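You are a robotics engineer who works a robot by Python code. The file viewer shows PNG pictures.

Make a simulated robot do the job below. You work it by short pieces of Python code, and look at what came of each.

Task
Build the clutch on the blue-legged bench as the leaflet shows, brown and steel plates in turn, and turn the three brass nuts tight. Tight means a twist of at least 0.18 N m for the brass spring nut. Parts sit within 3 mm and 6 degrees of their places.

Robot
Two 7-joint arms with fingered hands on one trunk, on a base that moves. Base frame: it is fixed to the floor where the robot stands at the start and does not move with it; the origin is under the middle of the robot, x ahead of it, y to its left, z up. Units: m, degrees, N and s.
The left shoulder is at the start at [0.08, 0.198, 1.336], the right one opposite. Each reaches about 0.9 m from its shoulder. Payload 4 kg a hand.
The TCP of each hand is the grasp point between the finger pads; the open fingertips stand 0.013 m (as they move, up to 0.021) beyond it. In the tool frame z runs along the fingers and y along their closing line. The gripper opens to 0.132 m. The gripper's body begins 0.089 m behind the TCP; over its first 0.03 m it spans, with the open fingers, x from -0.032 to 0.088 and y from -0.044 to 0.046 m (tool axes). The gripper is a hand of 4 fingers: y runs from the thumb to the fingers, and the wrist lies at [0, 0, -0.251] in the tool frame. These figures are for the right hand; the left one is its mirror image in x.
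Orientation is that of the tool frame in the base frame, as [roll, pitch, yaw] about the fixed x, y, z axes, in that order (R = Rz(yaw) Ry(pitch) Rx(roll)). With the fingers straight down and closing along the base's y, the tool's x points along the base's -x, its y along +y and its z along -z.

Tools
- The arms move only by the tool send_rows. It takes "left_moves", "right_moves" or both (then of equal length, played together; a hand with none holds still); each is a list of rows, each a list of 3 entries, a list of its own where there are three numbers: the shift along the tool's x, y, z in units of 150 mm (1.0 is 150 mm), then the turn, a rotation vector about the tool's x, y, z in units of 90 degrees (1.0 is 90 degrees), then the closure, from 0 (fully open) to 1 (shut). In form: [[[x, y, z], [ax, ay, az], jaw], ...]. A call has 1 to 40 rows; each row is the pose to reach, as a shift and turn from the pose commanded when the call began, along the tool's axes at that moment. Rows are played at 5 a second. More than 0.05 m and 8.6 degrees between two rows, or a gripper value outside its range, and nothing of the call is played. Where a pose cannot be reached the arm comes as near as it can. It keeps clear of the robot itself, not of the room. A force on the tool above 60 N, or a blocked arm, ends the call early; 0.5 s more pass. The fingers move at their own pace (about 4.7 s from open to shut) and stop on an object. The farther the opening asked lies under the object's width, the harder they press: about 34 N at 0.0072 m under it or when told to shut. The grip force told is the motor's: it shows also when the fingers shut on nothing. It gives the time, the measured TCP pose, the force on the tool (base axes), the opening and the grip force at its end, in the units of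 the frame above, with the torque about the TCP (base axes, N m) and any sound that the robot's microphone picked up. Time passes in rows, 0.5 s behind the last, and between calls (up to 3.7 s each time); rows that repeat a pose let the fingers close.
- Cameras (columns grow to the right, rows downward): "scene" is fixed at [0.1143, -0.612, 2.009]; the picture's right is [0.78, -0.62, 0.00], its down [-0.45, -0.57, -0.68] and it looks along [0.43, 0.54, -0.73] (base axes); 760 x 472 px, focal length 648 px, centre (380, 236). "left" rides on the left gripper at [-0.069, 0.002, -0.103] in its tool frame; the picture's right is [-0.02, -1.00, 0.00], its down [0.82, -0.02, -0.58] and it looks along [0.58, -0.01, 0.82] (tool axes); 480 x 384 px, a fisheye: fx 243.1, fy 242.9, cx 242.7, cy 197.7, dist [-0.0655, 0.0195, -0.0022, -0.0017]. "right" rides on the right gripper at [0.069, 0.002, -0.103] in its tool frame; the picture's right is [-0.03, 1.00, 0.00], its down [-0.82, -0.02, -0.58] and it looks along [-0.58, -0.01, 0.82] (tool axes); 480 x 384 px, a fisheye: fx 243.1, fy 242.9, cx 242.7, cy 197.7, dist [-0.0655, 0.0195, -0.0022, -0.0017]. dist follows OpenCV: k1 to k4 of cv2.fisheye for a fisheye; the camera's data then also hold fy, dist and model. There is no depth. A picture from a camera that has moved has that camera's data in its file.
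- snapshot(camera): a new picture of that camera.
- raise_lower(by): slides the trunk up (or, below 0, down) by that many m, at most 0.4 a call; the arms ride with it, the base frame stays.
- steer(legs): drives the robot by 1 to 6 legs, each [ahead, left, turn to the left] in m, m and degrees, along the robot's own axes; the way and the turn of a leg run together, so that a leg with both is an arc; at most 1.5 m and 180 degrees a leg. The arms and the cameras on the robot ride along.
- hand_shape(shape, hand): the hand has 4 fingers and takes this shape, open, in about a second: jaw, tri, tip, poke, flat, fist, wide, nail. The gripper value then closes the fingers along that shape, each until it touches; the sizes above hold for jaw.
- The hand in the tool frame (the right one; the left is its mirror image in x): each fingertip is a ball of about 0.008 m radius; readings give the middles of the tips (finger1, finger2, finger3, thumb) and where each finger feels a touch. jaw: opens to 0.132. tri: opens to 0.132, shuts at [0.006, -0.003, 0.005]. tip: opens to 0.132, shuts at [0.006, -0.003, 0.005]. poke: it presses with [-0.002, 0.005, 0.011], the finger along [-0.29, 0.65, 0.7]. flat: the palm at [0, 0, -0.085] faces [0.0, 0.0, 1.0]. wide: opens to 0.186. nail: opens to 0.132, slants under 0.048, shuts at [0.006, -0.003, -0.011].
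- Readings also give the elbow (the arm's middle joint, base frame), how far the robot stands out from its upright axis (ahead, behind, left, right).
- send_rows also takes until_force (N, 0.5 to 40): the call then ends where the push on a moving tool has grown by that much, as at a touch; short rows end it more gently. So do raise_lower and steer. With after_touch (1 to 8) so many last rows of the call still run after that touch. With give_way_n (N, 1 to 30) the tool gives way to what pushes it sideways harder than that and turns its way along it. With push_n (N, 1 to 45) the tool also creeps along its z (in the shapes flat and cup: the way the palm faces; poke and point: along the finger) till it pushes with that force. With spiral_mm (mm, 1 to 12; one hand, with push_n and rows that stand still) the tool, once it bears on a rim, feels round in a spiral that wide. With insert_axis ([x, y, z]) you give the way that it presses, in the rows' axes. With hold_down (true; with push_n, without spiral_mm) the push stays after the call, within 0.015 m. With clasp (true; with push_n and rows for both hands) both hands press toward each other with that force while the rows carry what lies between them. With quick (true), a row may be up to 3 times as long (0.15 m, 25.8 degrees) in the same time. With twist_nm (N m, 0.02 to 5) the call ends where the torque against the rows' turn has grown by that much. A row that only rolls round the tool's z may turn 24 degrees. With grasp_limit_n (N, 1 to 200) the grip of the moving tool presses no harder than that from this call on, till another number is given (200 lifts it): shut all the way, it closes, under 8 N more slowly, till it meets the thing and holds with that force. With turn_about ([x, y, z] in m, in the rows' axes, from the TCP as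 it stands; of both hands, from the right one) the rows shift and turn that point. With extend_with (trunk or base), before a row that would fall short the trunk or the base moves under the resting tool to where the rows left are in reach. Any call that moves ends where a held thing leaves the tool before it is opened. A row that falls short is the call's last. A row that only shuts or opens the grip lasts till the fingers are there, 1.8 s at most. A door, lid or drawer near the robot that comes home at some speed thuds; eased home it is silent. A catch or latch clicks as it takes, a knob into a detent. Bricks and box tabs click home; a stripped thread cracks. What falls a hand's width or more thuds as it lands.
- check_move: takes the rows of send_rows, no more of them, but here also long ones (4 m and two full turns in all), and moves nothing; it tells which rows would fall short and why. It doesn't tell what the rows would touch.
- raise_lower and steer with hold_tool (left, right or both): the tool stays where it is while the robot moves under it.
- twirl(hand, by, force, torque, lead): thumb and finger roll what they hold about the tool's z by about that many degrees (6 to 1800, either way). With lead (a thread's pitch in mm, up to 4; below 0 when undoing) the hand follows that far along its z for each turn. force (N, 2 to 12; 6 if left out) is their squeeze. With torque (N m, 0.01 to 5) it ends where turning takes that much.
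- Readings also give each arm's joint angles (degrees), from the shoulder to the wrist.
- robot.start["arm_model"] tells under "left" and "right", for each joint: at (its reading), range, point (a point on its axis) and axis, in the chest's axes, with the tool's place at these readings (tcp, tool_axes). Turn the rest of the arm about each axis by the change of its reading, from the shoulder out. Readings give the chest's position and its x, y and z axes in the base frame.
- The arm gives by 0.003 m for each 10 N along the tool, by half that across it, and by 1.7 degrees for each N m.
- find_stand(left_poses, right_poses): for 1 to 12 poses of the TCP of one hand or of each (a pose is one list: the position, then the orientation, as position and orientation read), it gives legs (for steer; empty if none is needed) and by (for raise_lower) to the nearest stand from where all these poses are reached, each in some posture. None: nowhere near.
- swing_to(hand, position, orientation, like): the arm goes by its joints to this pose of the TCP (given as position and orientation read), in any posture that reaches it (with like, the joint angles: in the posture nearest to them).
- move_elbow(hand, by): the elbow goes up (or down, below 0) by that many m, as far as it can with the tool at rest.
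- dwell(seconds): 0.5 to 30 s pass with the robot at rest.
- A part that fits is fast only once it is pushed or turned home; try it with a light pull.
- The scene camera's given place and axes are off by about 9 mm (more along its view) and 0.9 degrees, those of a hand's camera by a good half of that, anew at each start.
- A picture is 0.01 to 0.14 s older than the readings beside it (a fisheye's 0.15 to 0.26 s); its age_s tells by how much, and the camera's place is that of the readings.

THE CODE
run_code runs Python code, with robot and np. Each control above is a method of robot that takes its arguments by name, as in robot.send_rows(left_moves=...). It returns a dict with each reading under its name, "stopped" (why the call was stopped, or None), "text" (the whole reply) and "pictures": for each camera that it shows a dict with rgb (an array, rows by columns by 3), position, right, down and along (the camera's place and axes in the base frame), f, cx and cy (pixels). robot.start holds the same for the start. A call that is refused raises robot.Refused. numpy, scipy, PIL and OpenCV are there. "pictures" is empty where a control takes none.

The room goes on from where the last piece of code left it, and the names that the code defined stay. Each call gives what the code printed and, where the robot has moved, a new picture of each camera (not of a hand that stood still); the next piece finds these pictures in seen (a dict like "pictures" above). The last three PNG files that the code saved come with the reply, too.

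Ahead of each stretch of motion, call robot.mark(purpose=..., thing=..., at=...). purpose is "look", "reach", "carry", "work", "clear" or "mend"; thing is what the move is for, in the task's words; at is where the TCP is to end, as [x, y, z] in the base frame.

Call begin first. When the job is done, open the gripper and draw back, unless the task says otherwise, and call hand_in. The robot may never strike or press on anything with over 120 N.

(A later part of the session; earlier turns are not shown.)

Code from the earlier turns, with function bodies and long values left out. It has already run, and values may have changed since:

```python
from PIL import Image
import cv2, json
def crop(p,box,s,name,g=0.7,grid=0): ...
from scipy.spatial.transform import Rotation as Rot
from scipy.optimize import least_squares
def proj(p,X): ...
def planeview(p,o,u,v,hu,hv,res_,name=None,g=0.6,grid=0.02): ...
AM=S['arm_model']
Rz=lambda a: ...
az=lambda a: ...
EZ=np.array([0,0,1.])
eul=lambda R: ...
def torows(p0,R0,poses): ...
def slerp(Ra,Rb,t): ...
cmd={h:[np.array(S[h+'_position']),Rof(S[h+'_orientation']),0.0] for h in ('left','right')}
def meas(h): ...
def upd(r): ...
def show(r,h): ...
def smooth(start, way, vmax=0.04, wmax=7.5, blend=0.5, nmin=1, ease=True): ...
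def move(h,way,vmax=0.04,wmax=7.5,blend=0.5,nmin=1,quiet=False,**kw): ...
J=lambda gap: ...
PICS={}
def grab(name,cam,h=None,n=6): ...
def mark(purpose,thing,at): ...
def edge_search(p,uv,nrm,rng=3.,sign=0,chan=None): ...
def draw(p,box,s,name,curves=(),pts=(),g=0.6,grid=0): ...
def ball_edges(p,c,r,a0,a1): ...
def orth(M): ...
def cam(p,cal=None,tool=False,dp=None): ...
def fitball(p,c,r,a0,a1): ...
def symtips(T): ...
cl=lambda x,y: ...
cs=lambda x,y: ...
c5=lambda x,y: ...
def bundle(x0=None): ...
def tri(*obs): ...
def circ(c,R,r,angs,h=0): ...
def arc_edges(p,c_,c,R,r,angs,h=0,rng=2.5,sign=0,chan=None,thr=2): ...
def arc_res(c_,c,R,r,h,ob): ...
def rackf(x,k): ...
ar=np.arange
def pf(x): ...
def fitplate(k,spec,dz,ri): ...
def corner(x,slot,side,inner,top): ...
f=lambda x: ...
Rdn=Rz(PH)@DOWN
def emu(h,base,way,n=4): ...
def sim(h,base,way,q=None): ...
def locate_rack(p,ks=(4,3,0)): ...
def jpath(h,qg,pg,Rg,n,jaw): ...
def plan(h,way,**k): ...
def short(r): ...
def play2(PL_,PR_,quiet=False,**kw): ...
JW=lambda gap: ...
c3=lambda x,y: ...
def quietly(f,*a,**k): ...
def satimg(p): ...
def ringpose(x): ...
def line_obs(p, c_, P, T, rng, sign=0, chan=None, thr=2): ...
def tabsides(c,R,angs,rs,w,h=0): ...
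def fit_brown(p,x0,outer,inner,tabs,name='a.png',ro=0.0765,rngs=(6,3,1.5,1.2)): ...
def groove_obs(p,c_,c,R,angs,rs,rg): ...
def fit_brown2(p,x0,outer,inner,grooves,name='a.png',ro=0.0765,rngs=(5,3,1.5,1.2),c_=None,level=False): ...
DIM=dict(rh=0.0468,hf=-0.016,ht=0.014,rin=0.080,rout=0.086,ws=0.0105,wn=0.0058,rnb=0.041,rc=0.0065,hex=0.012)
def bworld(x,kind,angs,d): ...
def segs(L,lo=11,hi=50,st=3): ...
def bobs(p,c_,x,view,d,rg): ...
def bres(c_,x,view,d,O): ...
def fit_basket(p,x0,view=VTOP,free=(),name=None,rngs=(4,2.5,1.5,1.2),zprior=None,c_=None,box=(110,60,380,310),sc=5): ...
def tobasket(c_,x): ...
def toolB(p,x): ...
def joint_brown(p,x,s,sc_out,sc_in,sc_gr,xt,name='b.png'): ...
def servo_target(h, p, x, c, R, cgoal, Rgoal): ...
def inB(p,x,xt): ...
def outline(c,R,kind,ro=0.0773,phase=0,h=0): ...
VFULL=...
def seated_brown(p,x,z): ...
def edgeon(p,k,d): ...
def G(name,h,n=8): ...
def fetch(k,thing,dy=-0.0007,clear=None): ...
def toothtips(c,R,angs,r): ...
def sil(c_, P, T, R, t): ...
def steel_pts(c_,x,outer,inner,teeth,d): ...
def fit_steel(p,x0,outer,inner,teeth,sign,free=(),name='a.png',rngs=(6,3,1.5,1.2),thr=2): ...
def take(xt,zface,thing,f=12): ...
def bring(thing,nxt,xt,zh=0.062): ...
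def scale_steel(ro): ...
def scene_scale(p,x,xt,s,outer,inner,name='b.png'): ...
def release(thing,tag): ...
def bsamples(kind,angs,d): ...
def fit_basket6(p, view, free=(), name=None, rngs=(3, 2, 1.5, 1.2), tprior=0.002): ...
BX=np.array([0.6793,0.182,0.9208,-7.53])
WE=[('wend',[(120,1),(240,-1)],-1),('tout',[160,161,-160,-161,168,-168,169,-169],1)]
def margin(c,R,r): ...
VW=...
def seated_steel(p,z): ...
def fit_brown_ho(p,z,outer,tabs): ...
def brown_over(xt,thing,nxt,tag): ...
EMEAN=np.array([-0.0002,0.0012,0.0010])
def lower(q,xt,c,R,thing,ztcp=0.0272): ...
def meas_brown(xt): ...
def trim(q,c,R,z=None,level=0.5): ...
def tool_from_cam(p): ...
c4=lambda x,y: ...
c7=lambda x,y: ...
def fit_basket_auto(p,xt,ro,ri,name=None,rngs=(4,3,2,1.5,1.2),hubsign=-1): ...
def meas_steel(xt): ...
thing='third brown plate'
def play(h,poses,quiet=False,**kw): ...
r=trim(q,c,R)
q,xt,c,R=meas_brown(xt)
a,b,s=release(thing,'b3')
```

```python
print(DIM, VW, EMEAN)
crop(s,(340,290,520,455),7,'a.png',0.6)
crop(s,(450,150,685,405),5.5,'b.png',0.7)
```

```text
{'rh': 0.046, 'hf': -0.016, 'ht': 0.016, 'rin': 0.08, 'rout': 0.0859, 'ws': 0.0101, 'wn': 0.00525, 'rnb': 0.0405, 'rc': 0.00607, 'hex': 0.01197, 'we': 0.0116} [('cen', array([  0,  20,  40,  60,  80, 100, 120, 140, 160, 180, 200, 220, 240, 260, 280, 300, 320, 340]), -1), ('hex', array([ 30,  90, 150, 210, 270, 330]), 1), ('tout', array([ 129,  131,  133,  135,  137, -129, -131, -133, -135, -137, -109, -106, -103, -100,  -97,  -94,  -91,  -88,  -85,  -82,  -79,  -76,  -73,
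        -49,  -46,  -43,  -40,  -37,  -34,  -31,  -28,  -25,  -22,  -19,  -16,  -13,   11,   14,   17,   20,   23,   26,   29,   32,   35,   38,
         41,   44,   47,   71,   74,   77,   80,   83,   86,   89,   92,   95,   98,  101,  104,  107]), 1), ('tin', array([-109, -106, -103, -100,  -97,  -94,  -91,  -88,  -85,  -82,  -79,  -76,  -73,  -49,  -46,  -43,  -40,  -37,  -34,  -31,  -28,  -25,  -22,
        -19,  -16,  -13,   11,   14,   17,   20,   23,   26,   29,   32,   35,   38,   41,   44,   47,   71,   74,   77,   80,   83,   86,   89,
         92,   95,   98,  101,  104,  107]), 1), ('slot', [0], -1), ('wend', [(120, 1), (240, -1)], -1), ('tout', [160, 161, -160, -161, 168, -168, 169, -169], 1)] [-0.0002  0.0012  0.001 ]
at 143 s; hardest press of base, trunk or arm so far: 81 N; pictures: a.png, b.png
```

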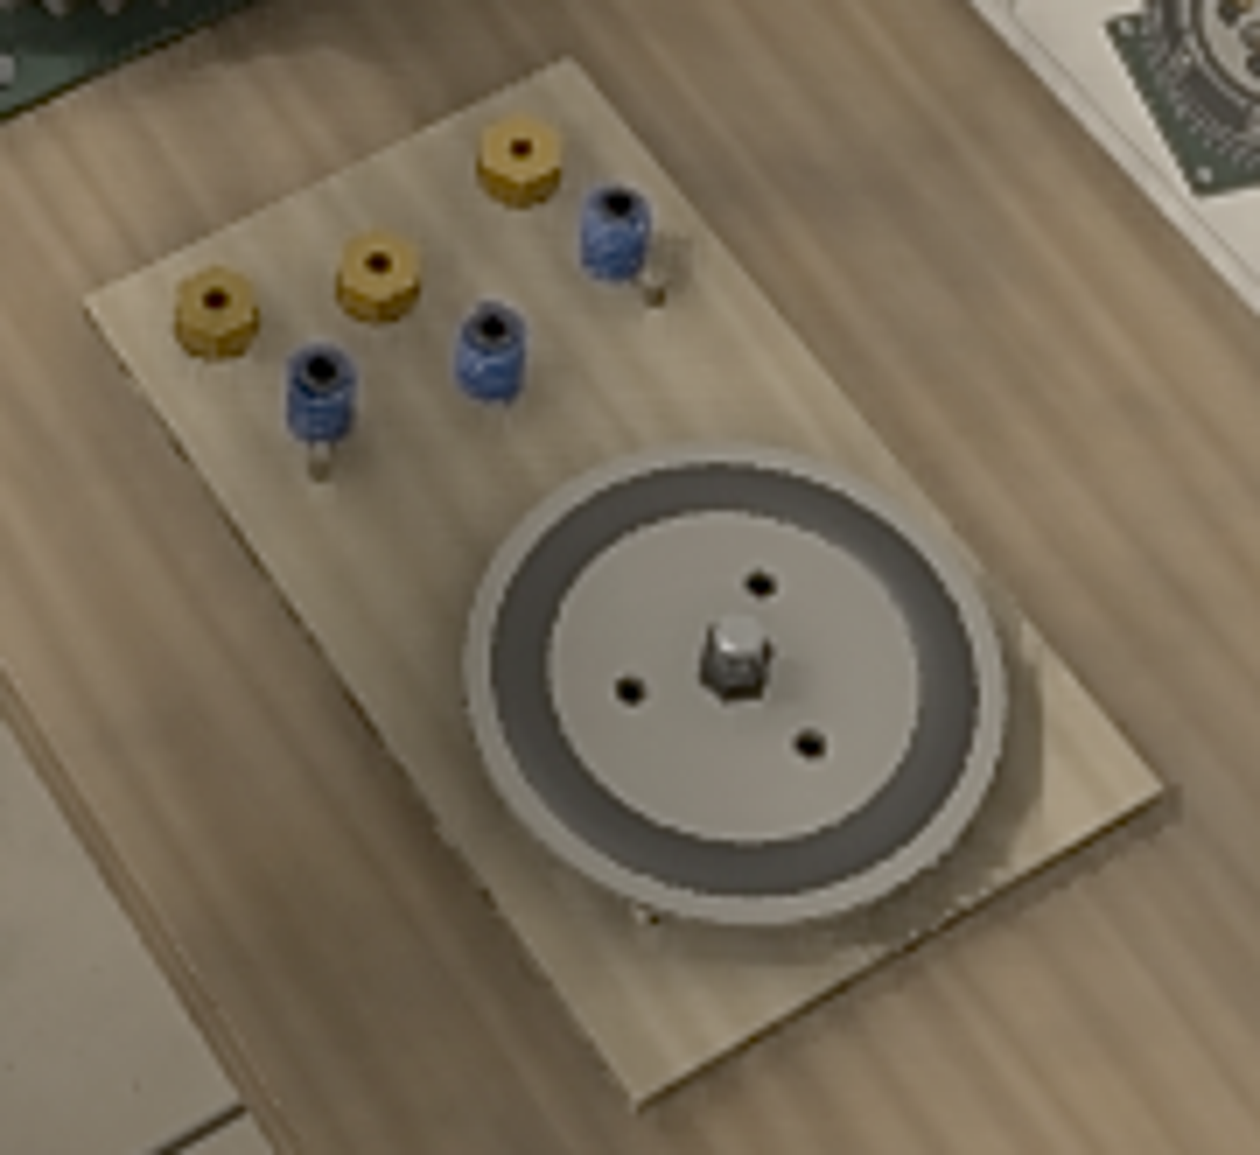

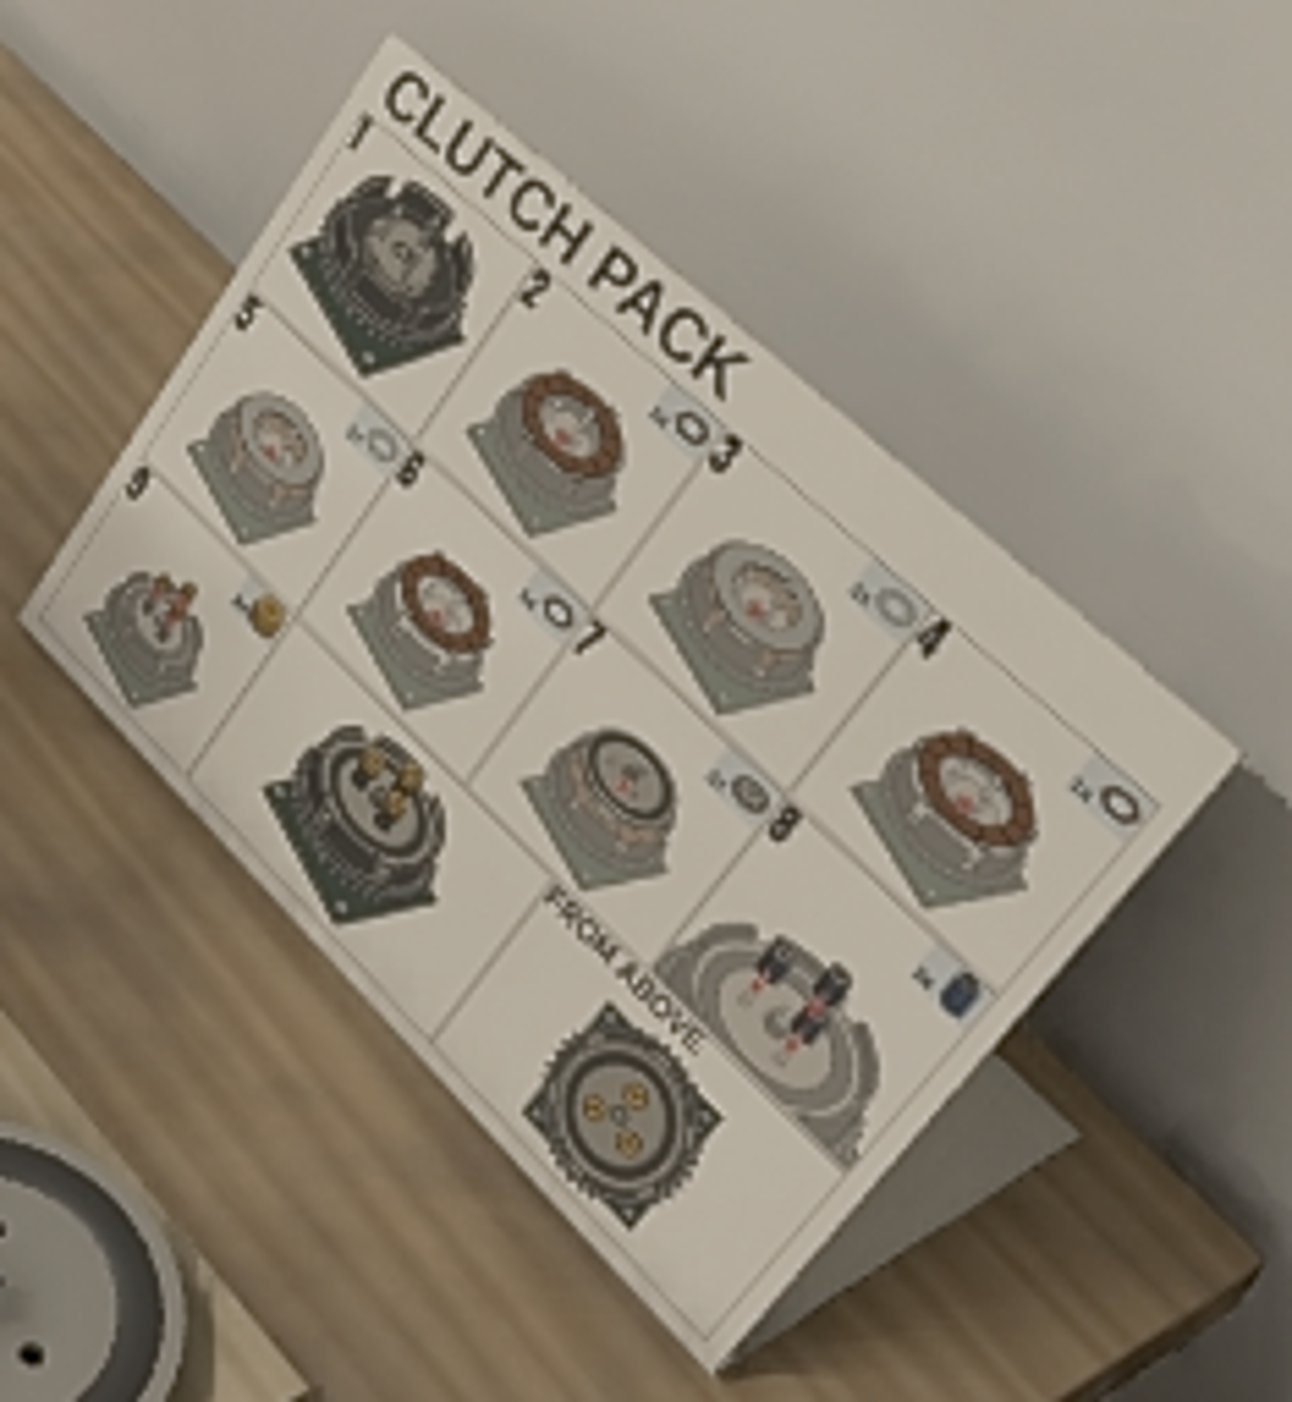

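```python
PPc=np.array([0.630,-0.191,0.877])
for k,p in PICS.items():
    try:
        uv=proj(cam(p),PPc[None])[0]; d=np.linalg.norm(cam(p)['position']-PPc)
        if 20<uv[0]<460 and 20<uv[1]<360: print(k,uv.round(0),round(d,2),cam(p)['position'].round(2))
    except Exception as e: pass
```

```text
R2 [ 52. 210.] 0.4 [0.41 0.06 1.09]
R3 [ 61. 154.] 0.39 [0.43 0.06 1.1 ]
R4 [293. 137.] 0.47 [0.61 0.22 1.12]
R5 [327.  88.] 0.51 [0.62 0.26 1.12]
R6 [339.  60.] 0.53 [0.62 0.28 1.11]
R11 [314. 105.] 0.51 [0.62 0.26 1.12]
R12 [323.  89.] 0.53 [0.62 0.28 1.12]
R17 [311. 109.] 0.51 [0.62 0.25 1.12]
Rhb2 [319.  95.] 0.53 [0.62 0.28 1.12]
R19 [318. 101.] 0.51 [0.62 0.25 1.12]
Rhs2 [317.  98.] 0.53 [0.62 0.29 1.12]
R24 [236. 324.] 0.49 [0.69 0.25 1.08]
R26 [237. 338.] 0.48 [0.68 0.25 1.05]
R27 [315. 104.] 0.5 [0.62 0.25 1.12]
Rhb3 [320.  99.] 0.53 [0.62 0.28 1.11]
L28 [458. 200.] 0.71 [0.57 0.39 1.29]
Lb3 [458. 200.] 0.71 [0.57 0.39 1.29]
at 143 s; hardest press of base, trunk or arm so far: 81 N; pictures: none, as the robot has not moved
```

```python
def lookat(p,X,half,res=None,name=None,g=0.5,n=600,grid=0.01):
    c_=cam(p) if 'cal_done' not in p else p
    X=np.array(X,float); d=X-c_['position']; d/=np.linalg.norm(d); u=np.cross(d,EZ); u/=np.linalg.norm(u); v=np.cross(u,d)
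    return planeview(c_,X,u,v,half,half,2*half/n,name,g,grid)
ims=[lookat(PICS[k],PPc,0.1,grid=0.02) for k in ['R2','R3','R4','R26']]
Image.fromarray(np.vstack([np.hstack(ims[:2]),np.hstack(ims[2:])])).save('a.png')
ims=[lookat(PICS[k],[0.65,-0.035,0.87],0.09,grid=0.02) for k in ['R2','Rb3','R4','R26']]
Image.fromarray(np.vstack([np.hstack(ims[:2]),np.hstack(ims[2:])])).save('b.png')
sS=grab('sS','scene','right',n=16)
lookat(sS,PPc,0.045,name='c.png',n=900);
```

```text
at 143 s; hardest press of base, trunk or arm so far: 81 N; pictures: a.png, b.png, c.png
```

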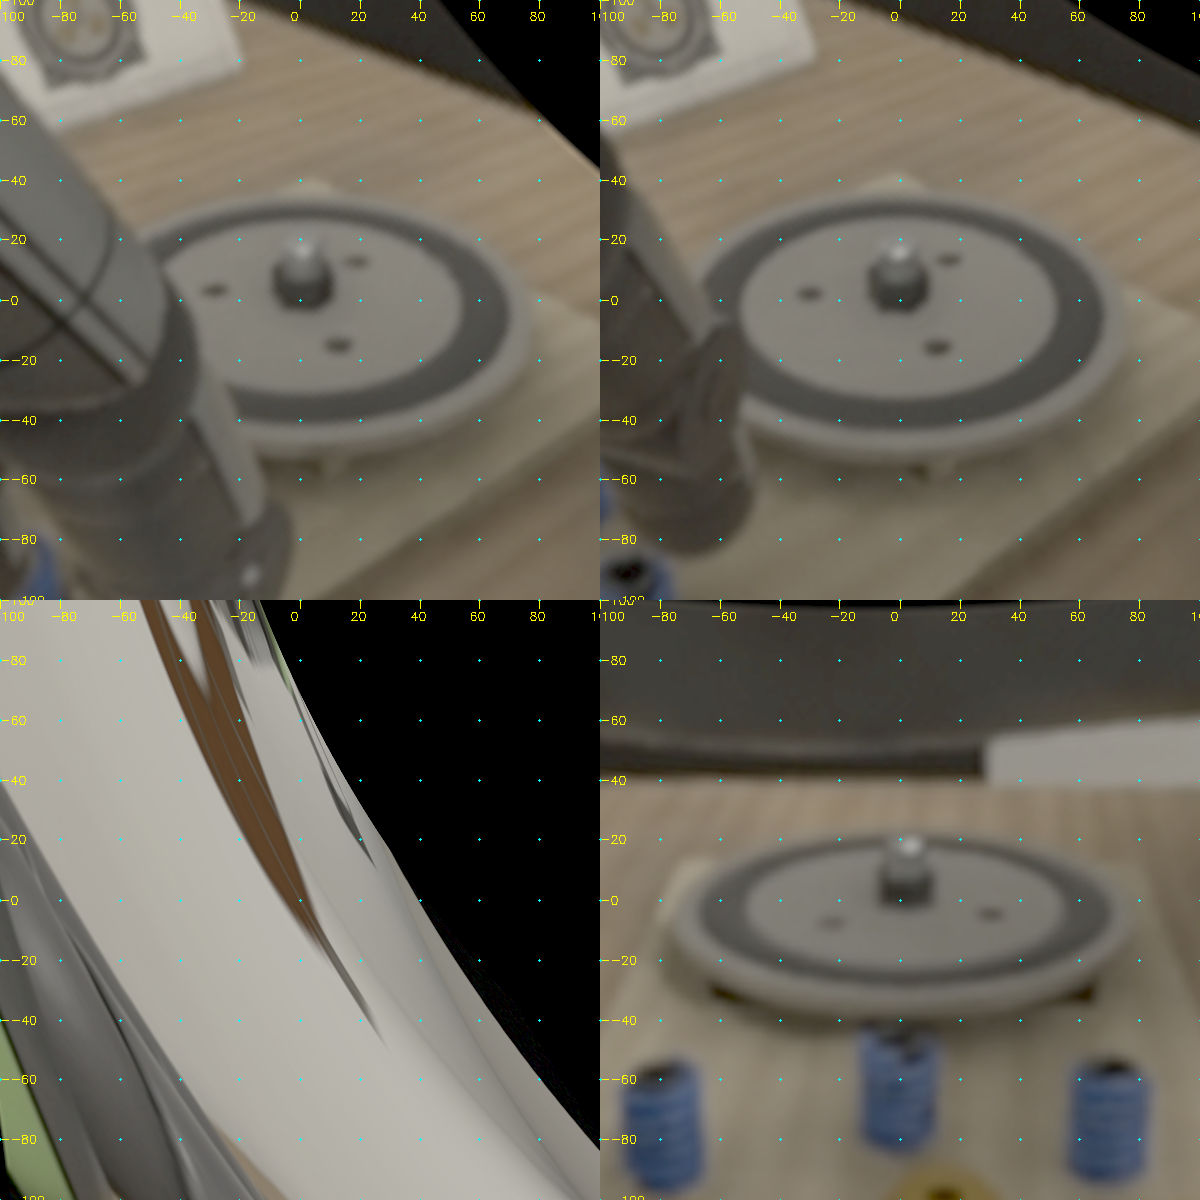

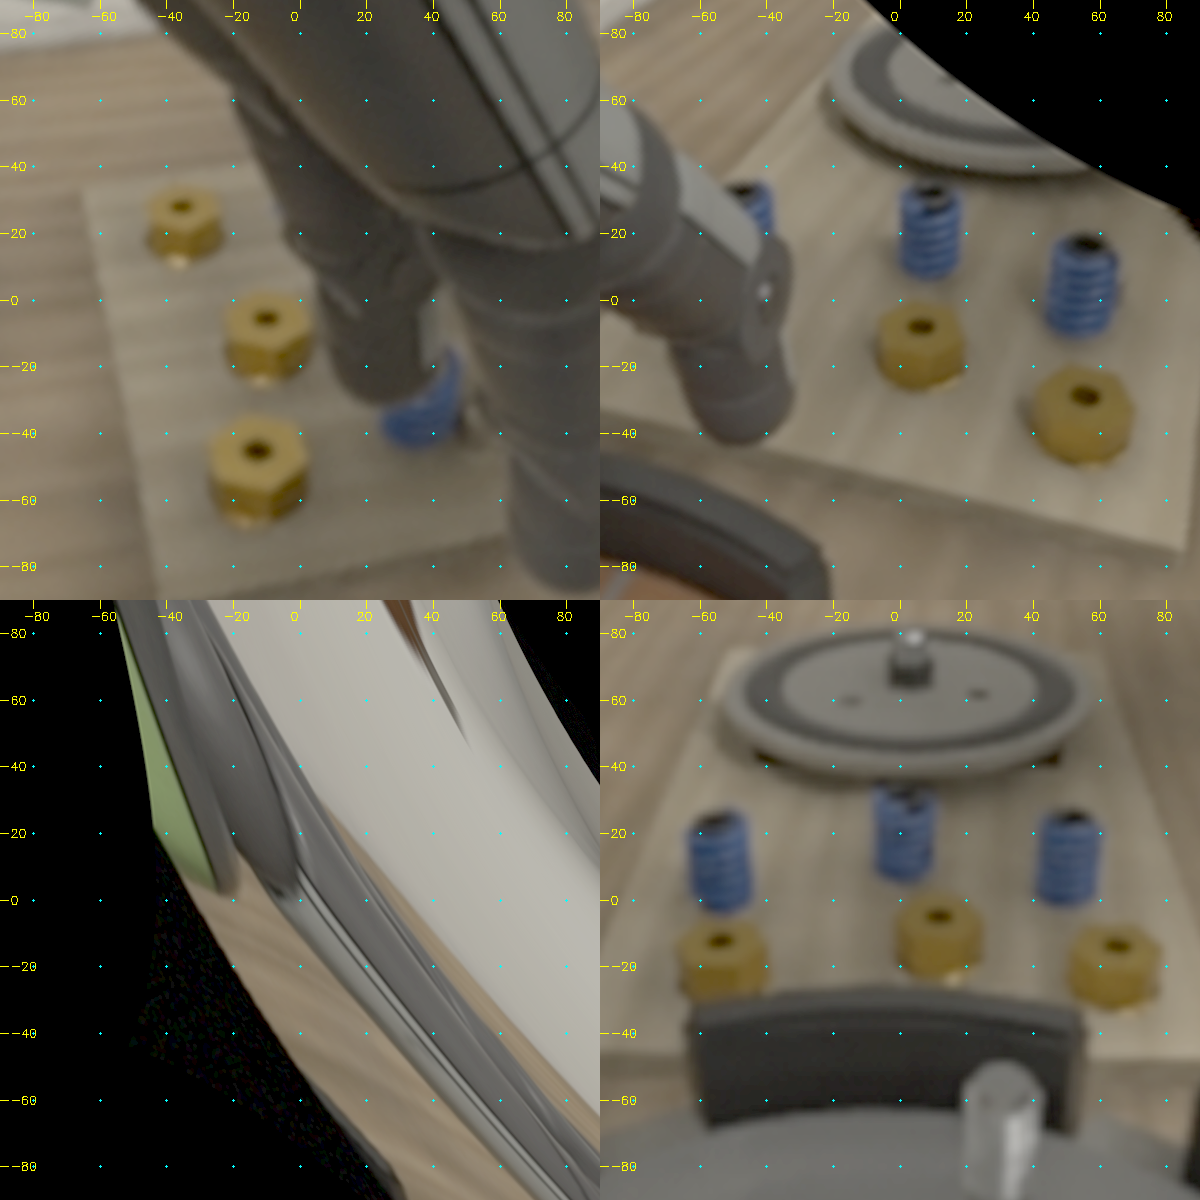

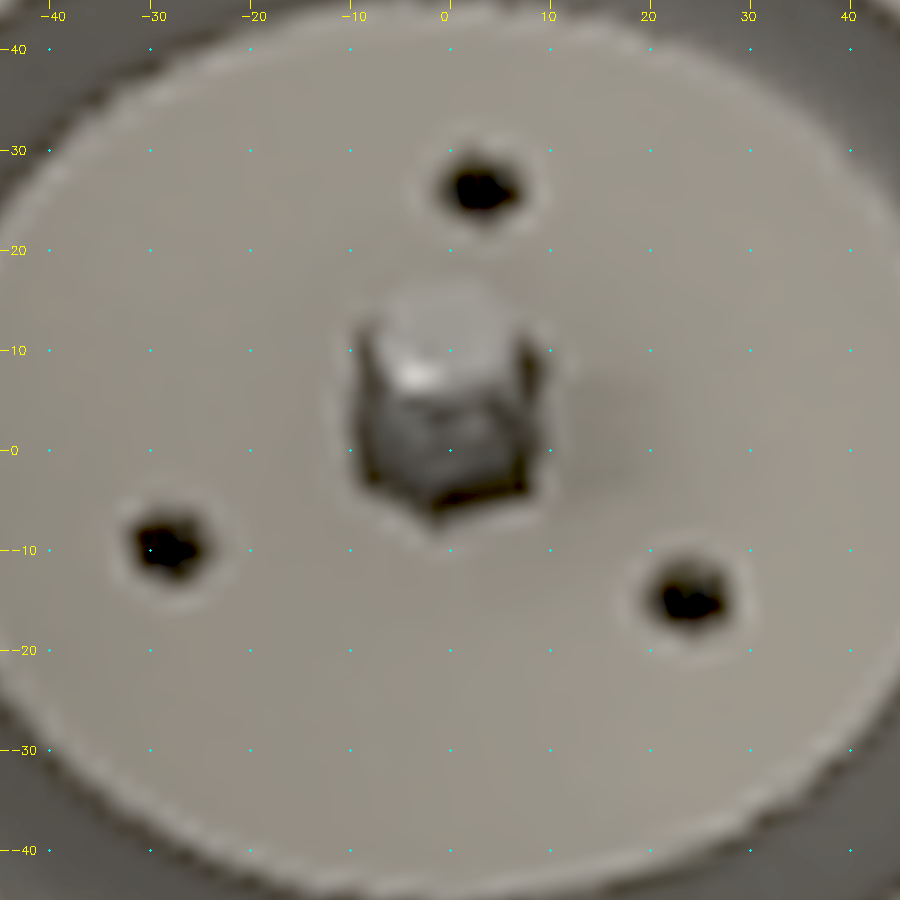

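```python
qb=fit_basket6(PICS['Rb3'],VFULL+WE)
STUD=[BX[:3]+az(BX[3]+a)*0.03 for a in (0,120,240)]
ims=[]
for s_ in STUD:
    c_=cam(qb); d=s_-c_['position']; d[2]=0; d/=np.linalg.norm(d); u=np.cross(d,EZ)
    ims.append(planeview(c_,s_+EZ*0.025,u,EZ,0.0125,0.04,0.00007,None,0.5,0.005))
Image.fromarray(np.hstack(ims)).save('a.png')
Rpp=Rz(40.5)@Rdn; print(eul(Rdn),eul(Rpp))
p0,R0,j0=cmd['right']
way=[(p0+[0,0,0.055],R0,j0),(np.array([0.635,-0.16,0.99]),Rpp,JW(0.176)),(np.array([0.630,-0.191,0.945]),Rpp,JW(0.176)),(np.array([0.630,-0.191,0.873]),Rpp,JW(0.176))]
P=plan('right',way); print(len(P)); print(robot.check_move(right_moves=torows(p0,R0,P))['text'])
sim('right',(0.0943,0.0992,11.8,-0.021),[(w[0],w[1]) for w in way])
print(AM['right']['range'])
```

```text
tool corr [ 0.7987 -0.2462 -0.3108] [ 0.0991 -0.2197  0.0418] {} rms 0.21 267 | vs cmd [ 0.998  -0.1386 -1.7065] [ 0.4378 -0.3668  0.1713]
[180.     0.   172.75] [ 180.      0.   -146.75]
16
every row is in reach
right fingertips at the last pose, as now bent (base frame): [[0.566, -0.124, 0.875], [0.596, -0.104, 0.876], [0.695, -0.256, 0.875], [0.665, -0.277, 0.876]]
    [ -17.   23.   69.   14.   50. -136.   -3.] 0.0 [0.415  0.0352 1.2029]
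    [  23.  -10.   84.   42.   69. -158.  -65.] 0.0 [ 0.3511 -0.1054  1.1373]
    [  27.   -9.   71.   52.   63. -152.  -75.] 0.0 [ 0.3472 -0.115   1.1035]
    [  27.   -7.   56.   59.   52. -138.  -86.] 0.0 [ 0.3389 -0.1127  1.0651]
[[-107.0, 107.0], [-66.0, 124.0], [-26.0, 95.0], [2.0, 147.0], [-164.0, 164.0], [-164.0, 164.0], [-172.0, 172.0]]
at 143 s; hardest press of base, trunk or arm so far: 81 N; pictures: scene, a.png
```

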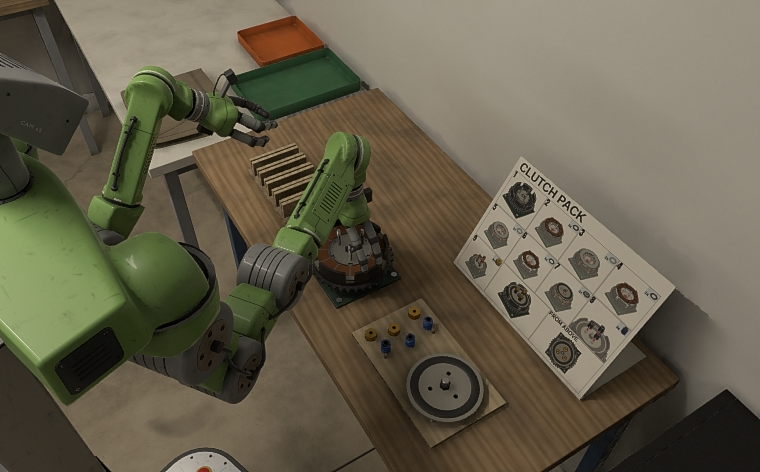

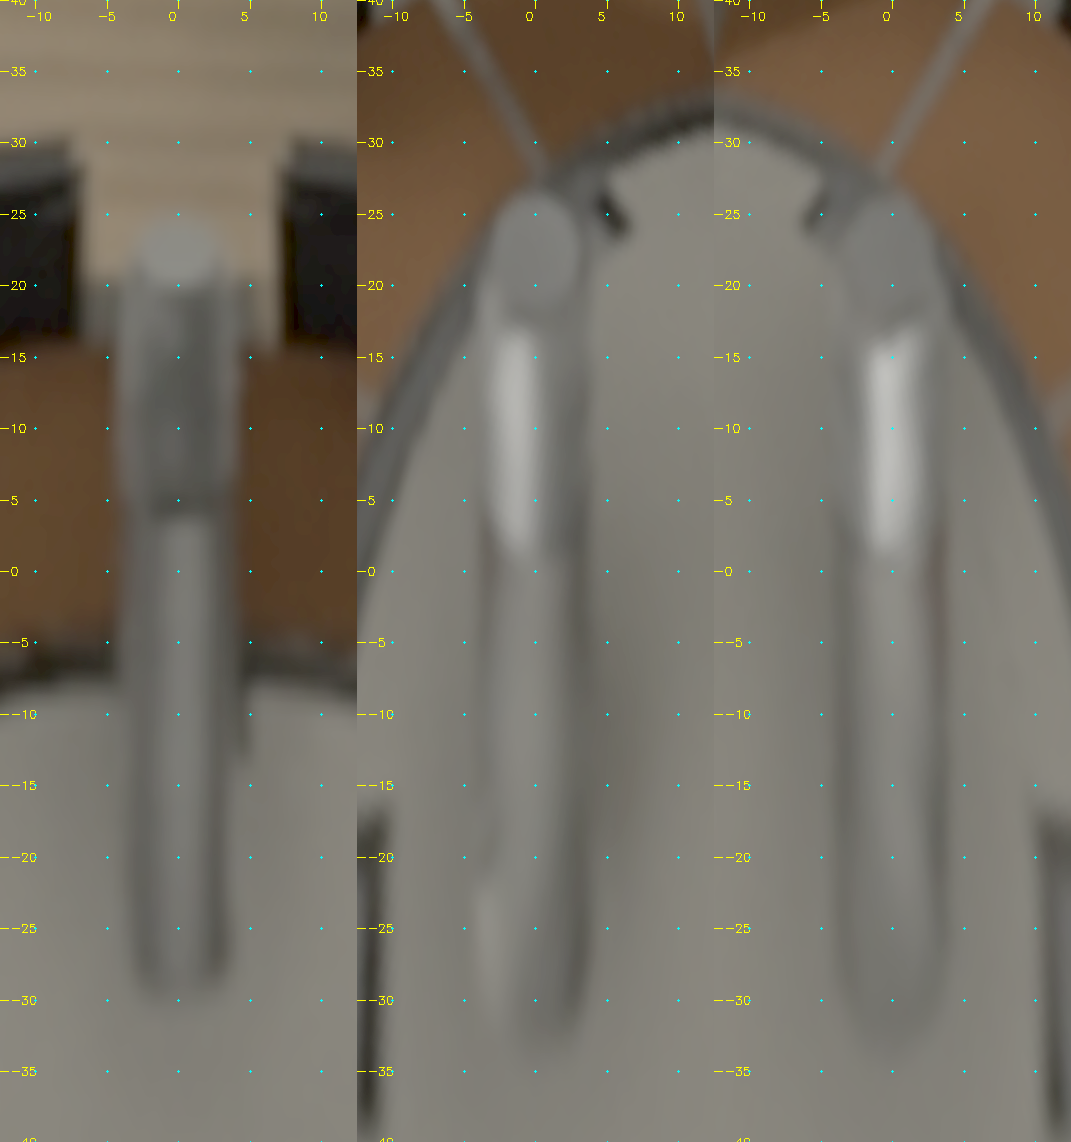

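```python
thing='pressure plate'
p0,R0,j0=cmd['right']
way=[(p0+[0,0,0.055],R0,j0),(np.array([0.655,0.0,0.995]),Rz(20)@Rdn,JW(0.172)),(np.array([0.632,-0.175,0.965]),Rpp,JW(0.172)),(np.array([0.630,-0.191,0.93]),Rpp,JW(0.172))]
P=plan('right',way)
for p_,_,_ in P: print(p_)
mark('reach',thing,[0.630,-0.191,0.874])
r=move('right',way)
a=G('Rpp1','right',12); crop(a,(60,0,440,330),3.5,'a.png',0.5)
```

```text
[0.6795 0.1814 0.958 ]
[0.6791 0.1785 0.982 ]
[0.6765 0.1595 0.9998]
[0.6718 0.1245 1.001 ]
[0.6667 0.0866 0.9992]
[0.6616 0.0487 0.9973]
[0.6565 0.0109 0.9949]
[ 0.6515 -0.0267  0.9903]
[ 0.6466 -0.064   0.984 ]
[ 0.6417 -0.1014  0.9776]
[ 0.6368 -0.1387  0.9712]
[ 0.6327 -0.1701  0.9567]
[ 0.6305 -0.187   0.9387]
[ 0.63  -0.191  0.93 ]
time_s: 147.4
right_position: [0.6289, -0.1891, 0.9256]
right_orientation: [179.9, 0.1, -146.8]
right_ft_force: [0.1, 0.3, 0.1]
right_ft_torque: [-0.02, -0.05, -0.01]
right_finger_gap: 0.1712
right_gripper_force: 0.1
right_fingertips: [[0.0177, 0.0925, -0.0062], [-0.0178, 0.0934, -0.0083], [-0.0175, -0.0923, -0.0066], [0.0187, -0.0936, -0.0084]]
right_joint angles: [26.9, -11.4, 74.5, 47.5, 56.4, -143.0, -81.9]
right joints allow a turn about the tool's z of: [260.0, -100.0]
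chest position: [0.0938, 0.0989, 1.3142]
hardest press of base, trunk or arm so far: 81 N
stops so far: 2
stopped None err mm [-1.1  1.9 -4.4] deg [ 0.1384 -0.0289 -0.0499]
at 147 s; hardest press of base, trunk or arm so far: 81 N; pictures: scene, right, a.png
```

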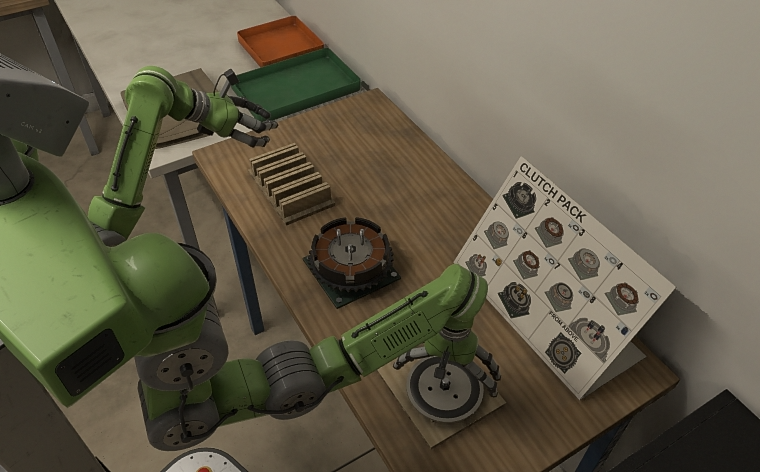

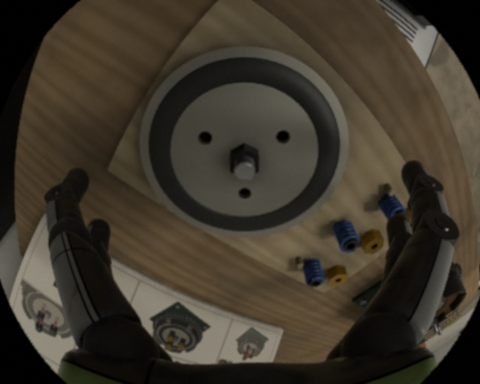

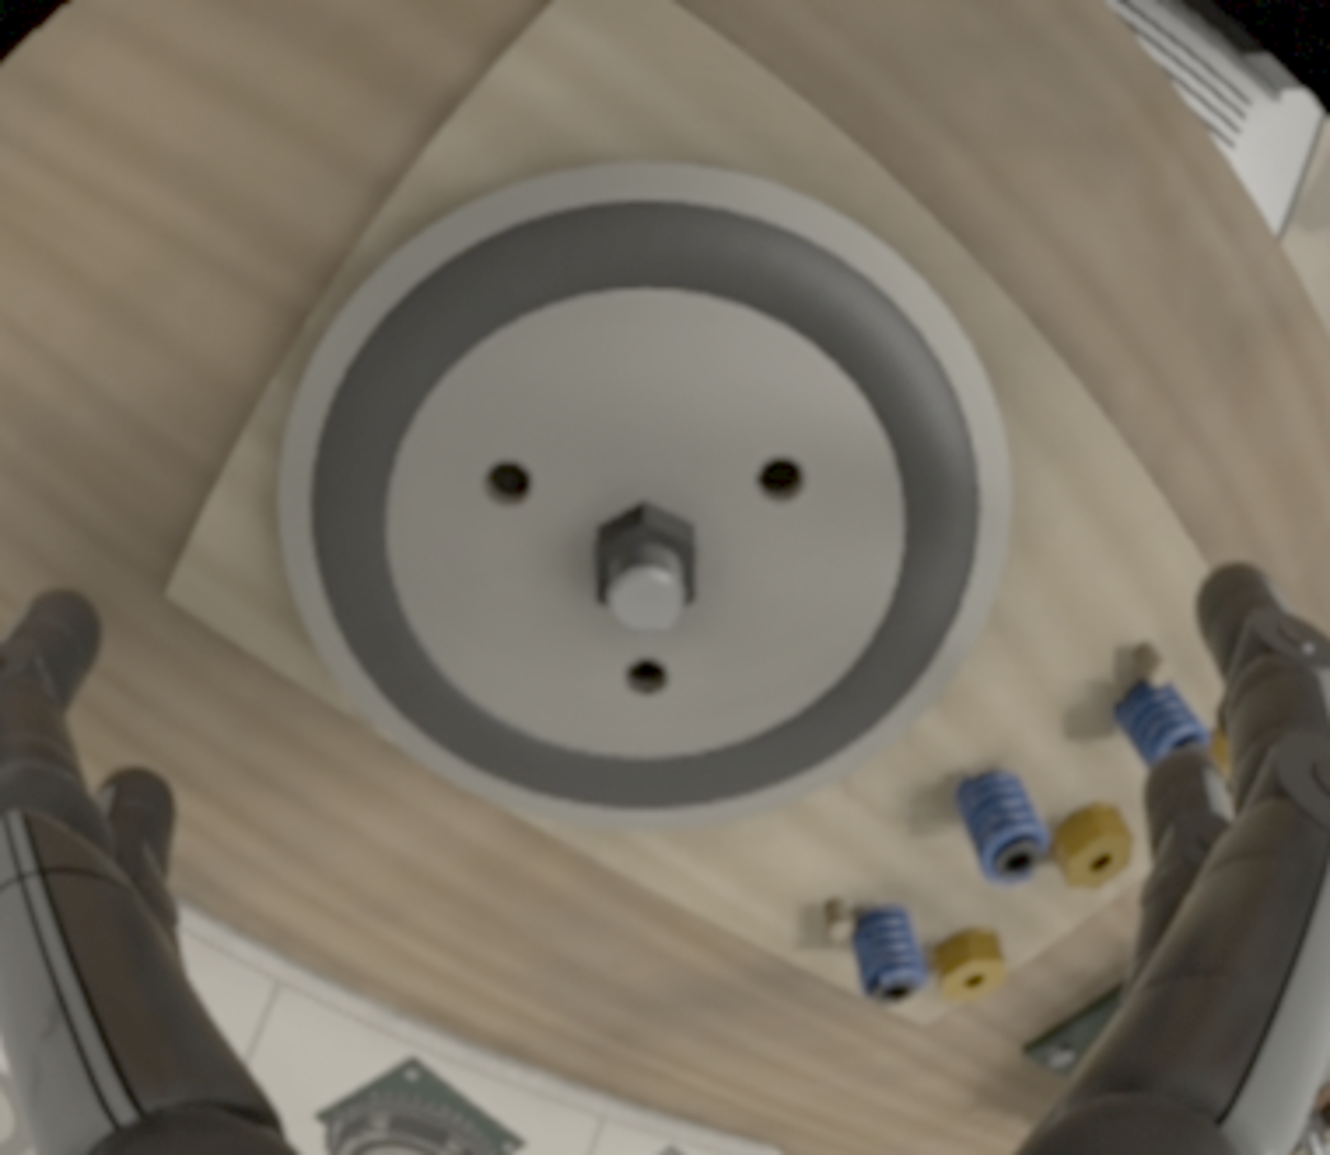

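```python
PD=dict(r1=0.053,r2=0.068,r3=0.075,rh=0.0047,hr=0.0003)
def pp_model(d,skip=()):
    # plate frame: z up, holes at 0,120,240; gives P,D,T (T: toward the brighter side), kind
    P=[];D=[];T=[];K=[]
    for k,r,sg,h in(('r1',d['r1'],-1,d['hr']),('r2',d['r2'],1,d['hr']),('r3',d['r3'],-1,0)):
        for a in ar(0,360,5): P+=[az(a)*r+EZ*h];D+=[az(a+90)];T+=[az(a)*sg];K+=[k]
    for b in(0,120,240):
        for a in ar(0,360,15): P+=[az(b)*0.03+az(a)*d['rh']];D+=[az(a+90)];T+=[az(a)];K+=['h%d'%b]
    return np.array(P),np.array(D),np.array(T),np.array(K)
def pp_pose(x): return x[:3],Rot.from_rotvec(x[3:6]).as_matrix()@np.diag([-1.,1,-1])
def fit_pp(p,x,free=(),rngs=(5,3,2,1.5),name=None,level=False,box=(90,0,400,310)):
    c_=cam(p,tool=True); y=np.r_[x[:6],[PD[k] for k in free]]; mk=lambda y:{**PD,**dict(zip(free,y[6:]))}
    def W(y):
        P,D,T,K=pp_model(mk(y)); c,R=pp_pose(y); return P@R.T+c,D@R.T,T@R.T,K
    for rg in rngs:
        P,D,T,K=W(y); k,e,n=line_obs(p,c_,(P,D),T,rg,1,thr=2)
        k3,e3,n3=line_obs(p,c_,(P,D),T,rg,1,chan=[-0.7,0,1],thr=0.6); m=K=='r3'; k[m]=k3[m]; e[m]=e3[m]
        V=P-c_['position']; V/=np.linalg.norm(V,axis=1)[:,None]; hole=np.char.startswith(K,'h')
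        nz=pp_pose(y)[1][:,2]; Vh=V-np.outer(V@nz,nz); Vh/=np.linalg.norm(Vh,axis=1)[:,None]
        k&=~(hole&((Vh*T).sum(1)>0.15))
        c,R=pp_pose(y)
        for h in np.linspace(0,0.024,9): k&=np.linalg.norm(np.cross(V,c+nz*h-c_['position']),axis=1)>(0.0115 if h<0.011 else 0.009)
        up=p['tR'].T@EZ
        s=least_squares(lambda y:np.r_[((proj(c_,W(y)[0])-e)*n).sum(1)[k],(pp_pose(y)[1][:,2]-up)*(3000 if level else 1)],y,loss='soft_l1',f_scale=0.3,x_scale=0.001); y=s.x
    print('plate in tool mm',y[:3]*1e3,'rot',np.degrees(y[3:6]),dict(zip(free,np.round(y[6:]*1e3,2))),'rms %.2f'%np.std(s.fun),{str(a):int((K[k]==a).sum()) for a in sorted(set(K))})
    if name: draw(p,box,4,name,pts=[e[k],proj(c_,W(y)[0])],g=0.45)
    return y
a=PICS['Rpp1']; x0=np.r_[a['tR'].T@(PPc-a['tp']),0,0,0]
xp=fit_pp(a,x0,free=('r1','r2','r3','rh'),name='a.png')
c,R=pp_pose(xp); print(a['tp']+a['tR']@c, eul(a['tR']@R))
xp2=fit_pp(a,x0,free=('r1','r2','r3','rh'),level=True)
c,R=pp_pose(xp2); print(a['tp']+a['tR']@c, eul(a['tR']@R))
```

```text
plate in tool mm [-0.5108 -0.9834 49.6499] rot [0.4019 0.1989 0.7972] {'r1': np.float64(52.1), 'r2': np.float64(68.6), 'r3': np.float64(76.01), 'rh': np.float64(4.38)} rms 0.17 {'h0': 10, 'h120': 12, 'h240': 12, 'r1': 72, 'r2': 72, 'r3': 71}
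[ 0.6299 -0.1895  0.8759] [-0.3019  0.0975 32.4024]
plate in tool mm [-0.5065 -1.086  49.7352] rot [0.1022 0.0998 0.7148] {'r1': np.float64(52.1), 'r2': np.float64(68.61), 'r3': np.float64(76.03), 'rh': np.float64(4.36)} rms 0.20 {'h0': 10, 'h120': 12, 'h240': 13, 'r1': 72, 'r2': 72, 'r3': 71}
[ 0.6299 -0.1896  0.8759] [-0.0016  0.0004 32.4853]
at 147 s; hardest press of base, trunk or arm so far: 81 N; pictures: a.png
```

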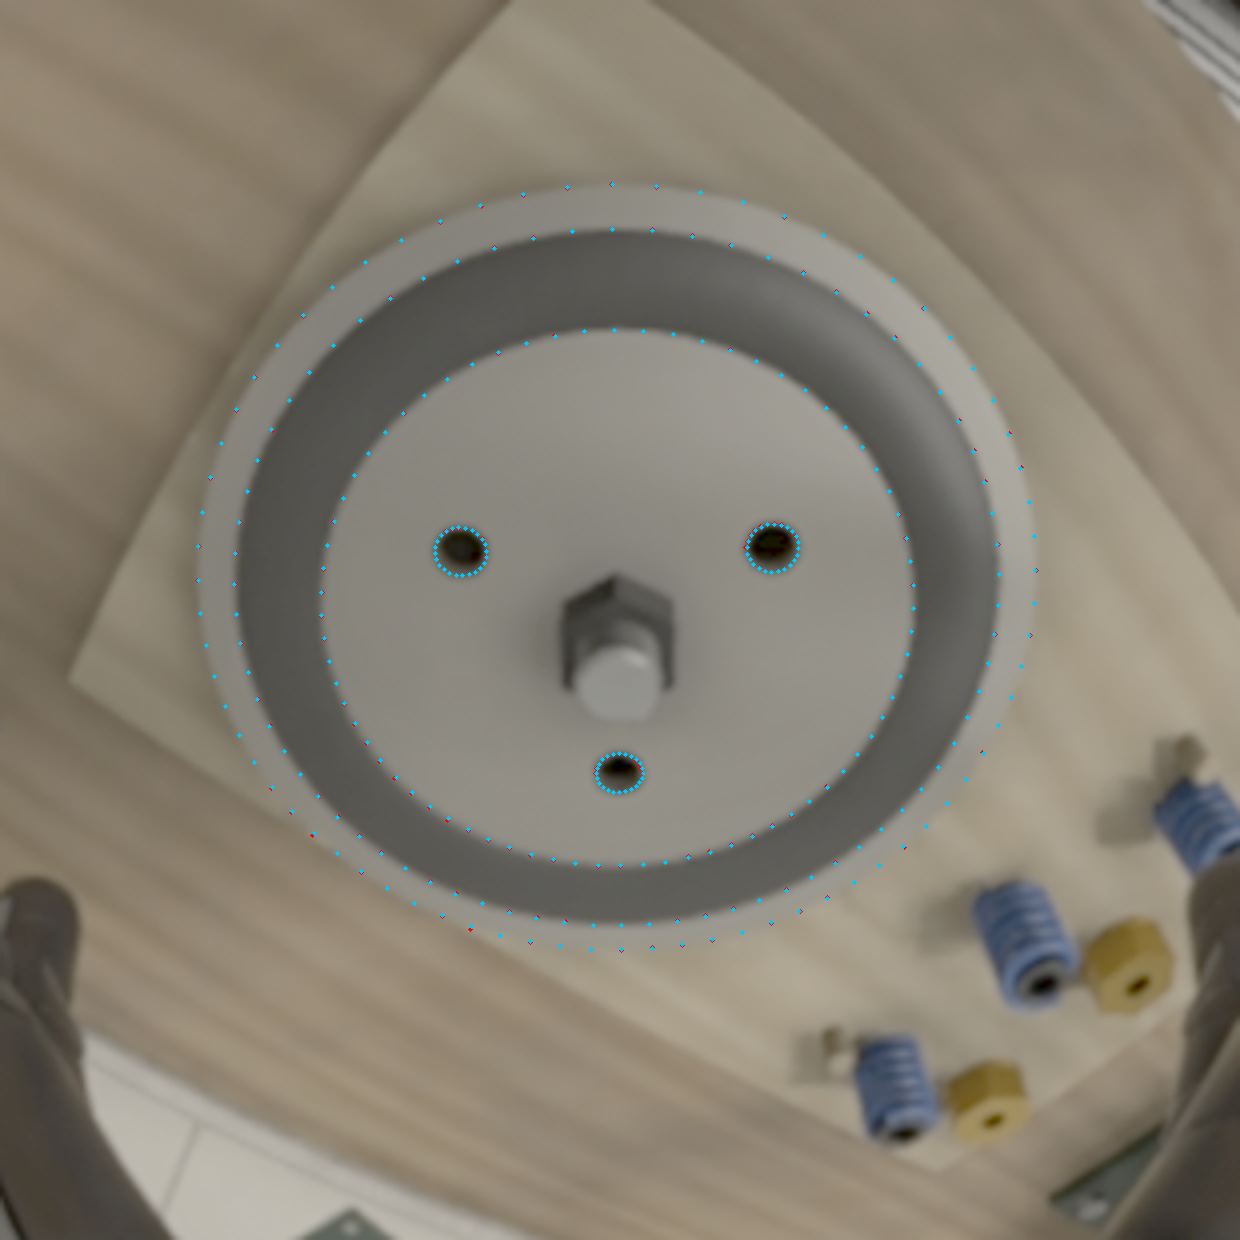

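```python
PD.update(r1=0.0521,r2=0.0686,r3=0.076,rh=0.0044)
PPc2=np.array([0.6299,-0.1896,0.8759])
ims=[]
for k in ['R3','R26','sS','Rb3']:
    im=planeview(cam(PICS[k]),np.r_[PPc2[:2],0.858],az(-97.5),az(-7.5),0.1,0.1,0.000333,None,0.5,0.02)
    cv2.circle(im,(300,300),228,(0,255,0),1)
    for an in (122.5-13,122.5+13,-57.5-13,-57.5+13):
        v=az(an)*0.083; cv2.circle(im,(int(300+v@az(-97.5)/0.000333),int(300-v@az(-7.5)/0.000333)),24,(255,0,0),1)
    ims.append(im)
Image.fromarray(np.vstack([np.hstack(ims[:2]),np.hstack(ims[2:])])).save('a.png')
```

```text
at 147 s; hardest press of base, trunk or arm so far: 81 N; pictures: a.png
```

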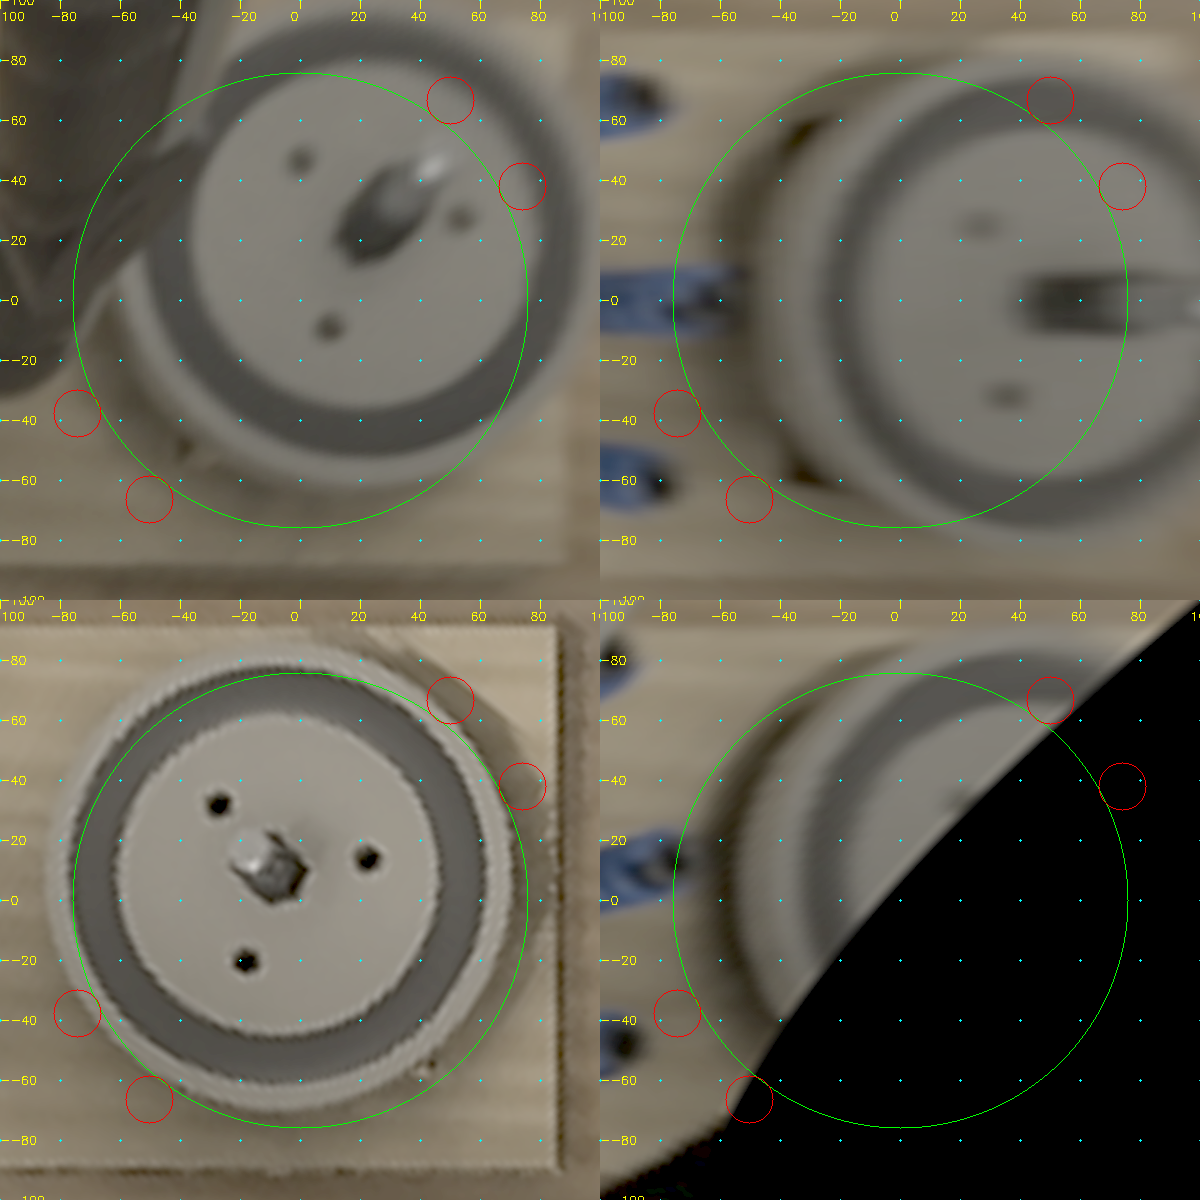

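```python
def tool_servo(h,p,c,cgoal,dyaw=0):
    p0,R0=p['cmd']; R1=R0@Rz(dyaw); return p0+R0@np.array(c)-R1@np.array(cgoal),R1
pt,Rt=tool_servo('right',a,xp[:3],[0.0005,0.0003,-0.0038],0.75)
mark('reach',thing,pt)
r=move('right',[(pt,Rt,JW(0.165))],vmax=0.02,blend=0.4)
a=G('Rpp2','right',12); xp=fit_pp(a,np.r_[0.0005,0.0003,-0.0038,0,0,0],name='a.png')
c,R=pp_pose(xp); print(a['tp']+a['tR']@c, eul(a['tR']@R))
```

```text
time_s: 148.8
right_position: [0.6321, -0.1892, 0.874]
right_orientation: [179.8, 0.2, -147.4]
right_ft_force: [-0.4, 0.2, 0.5]
right_ft_torque: [-0.01, 0.01, 0.01]
right_finger_gap: 0.164
right_gripper_force: 0.0
right_fingertips: [[0.018, 0.0896, -0.0046], [-0.0183, 0.09, -0.0049], [-0.0175, -0.0904, -0.0051], [0.0184, -0.0912, -0.006]]
right_joint angles: [27.0, -8.9, 62.9, 51.7, 49.9, -134.1, -87.9]
right joints allow a turn about the tool's z of: [270.0, -100.0]
chest position: [0.0937, 0.0989, 1.3142]
hardest press of base, trunk or arm so far: 81 N
stops so far: 2
stopped None err mm [ 0.5507  2.3267 -2.5501] deg [ 0.2762 -0.061   0.1003]
plate in tool mm [ 0.9095  1.4811 -1.4999] rot [ 0.5474 -0.0527  0.2776] {} rms 0.21 {'h0': 0, 'h120': 13, 'h240': 12, 'r1': 72, 'r2': 72, 'r3': 68}
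[ 0.6305 -0.1884  0.8755] [-0.3463 -0.2531 32.3224]
at 149 s; hardest press of base, trunk or arm so far: 81 N; pictures: scene, right, a.png
```

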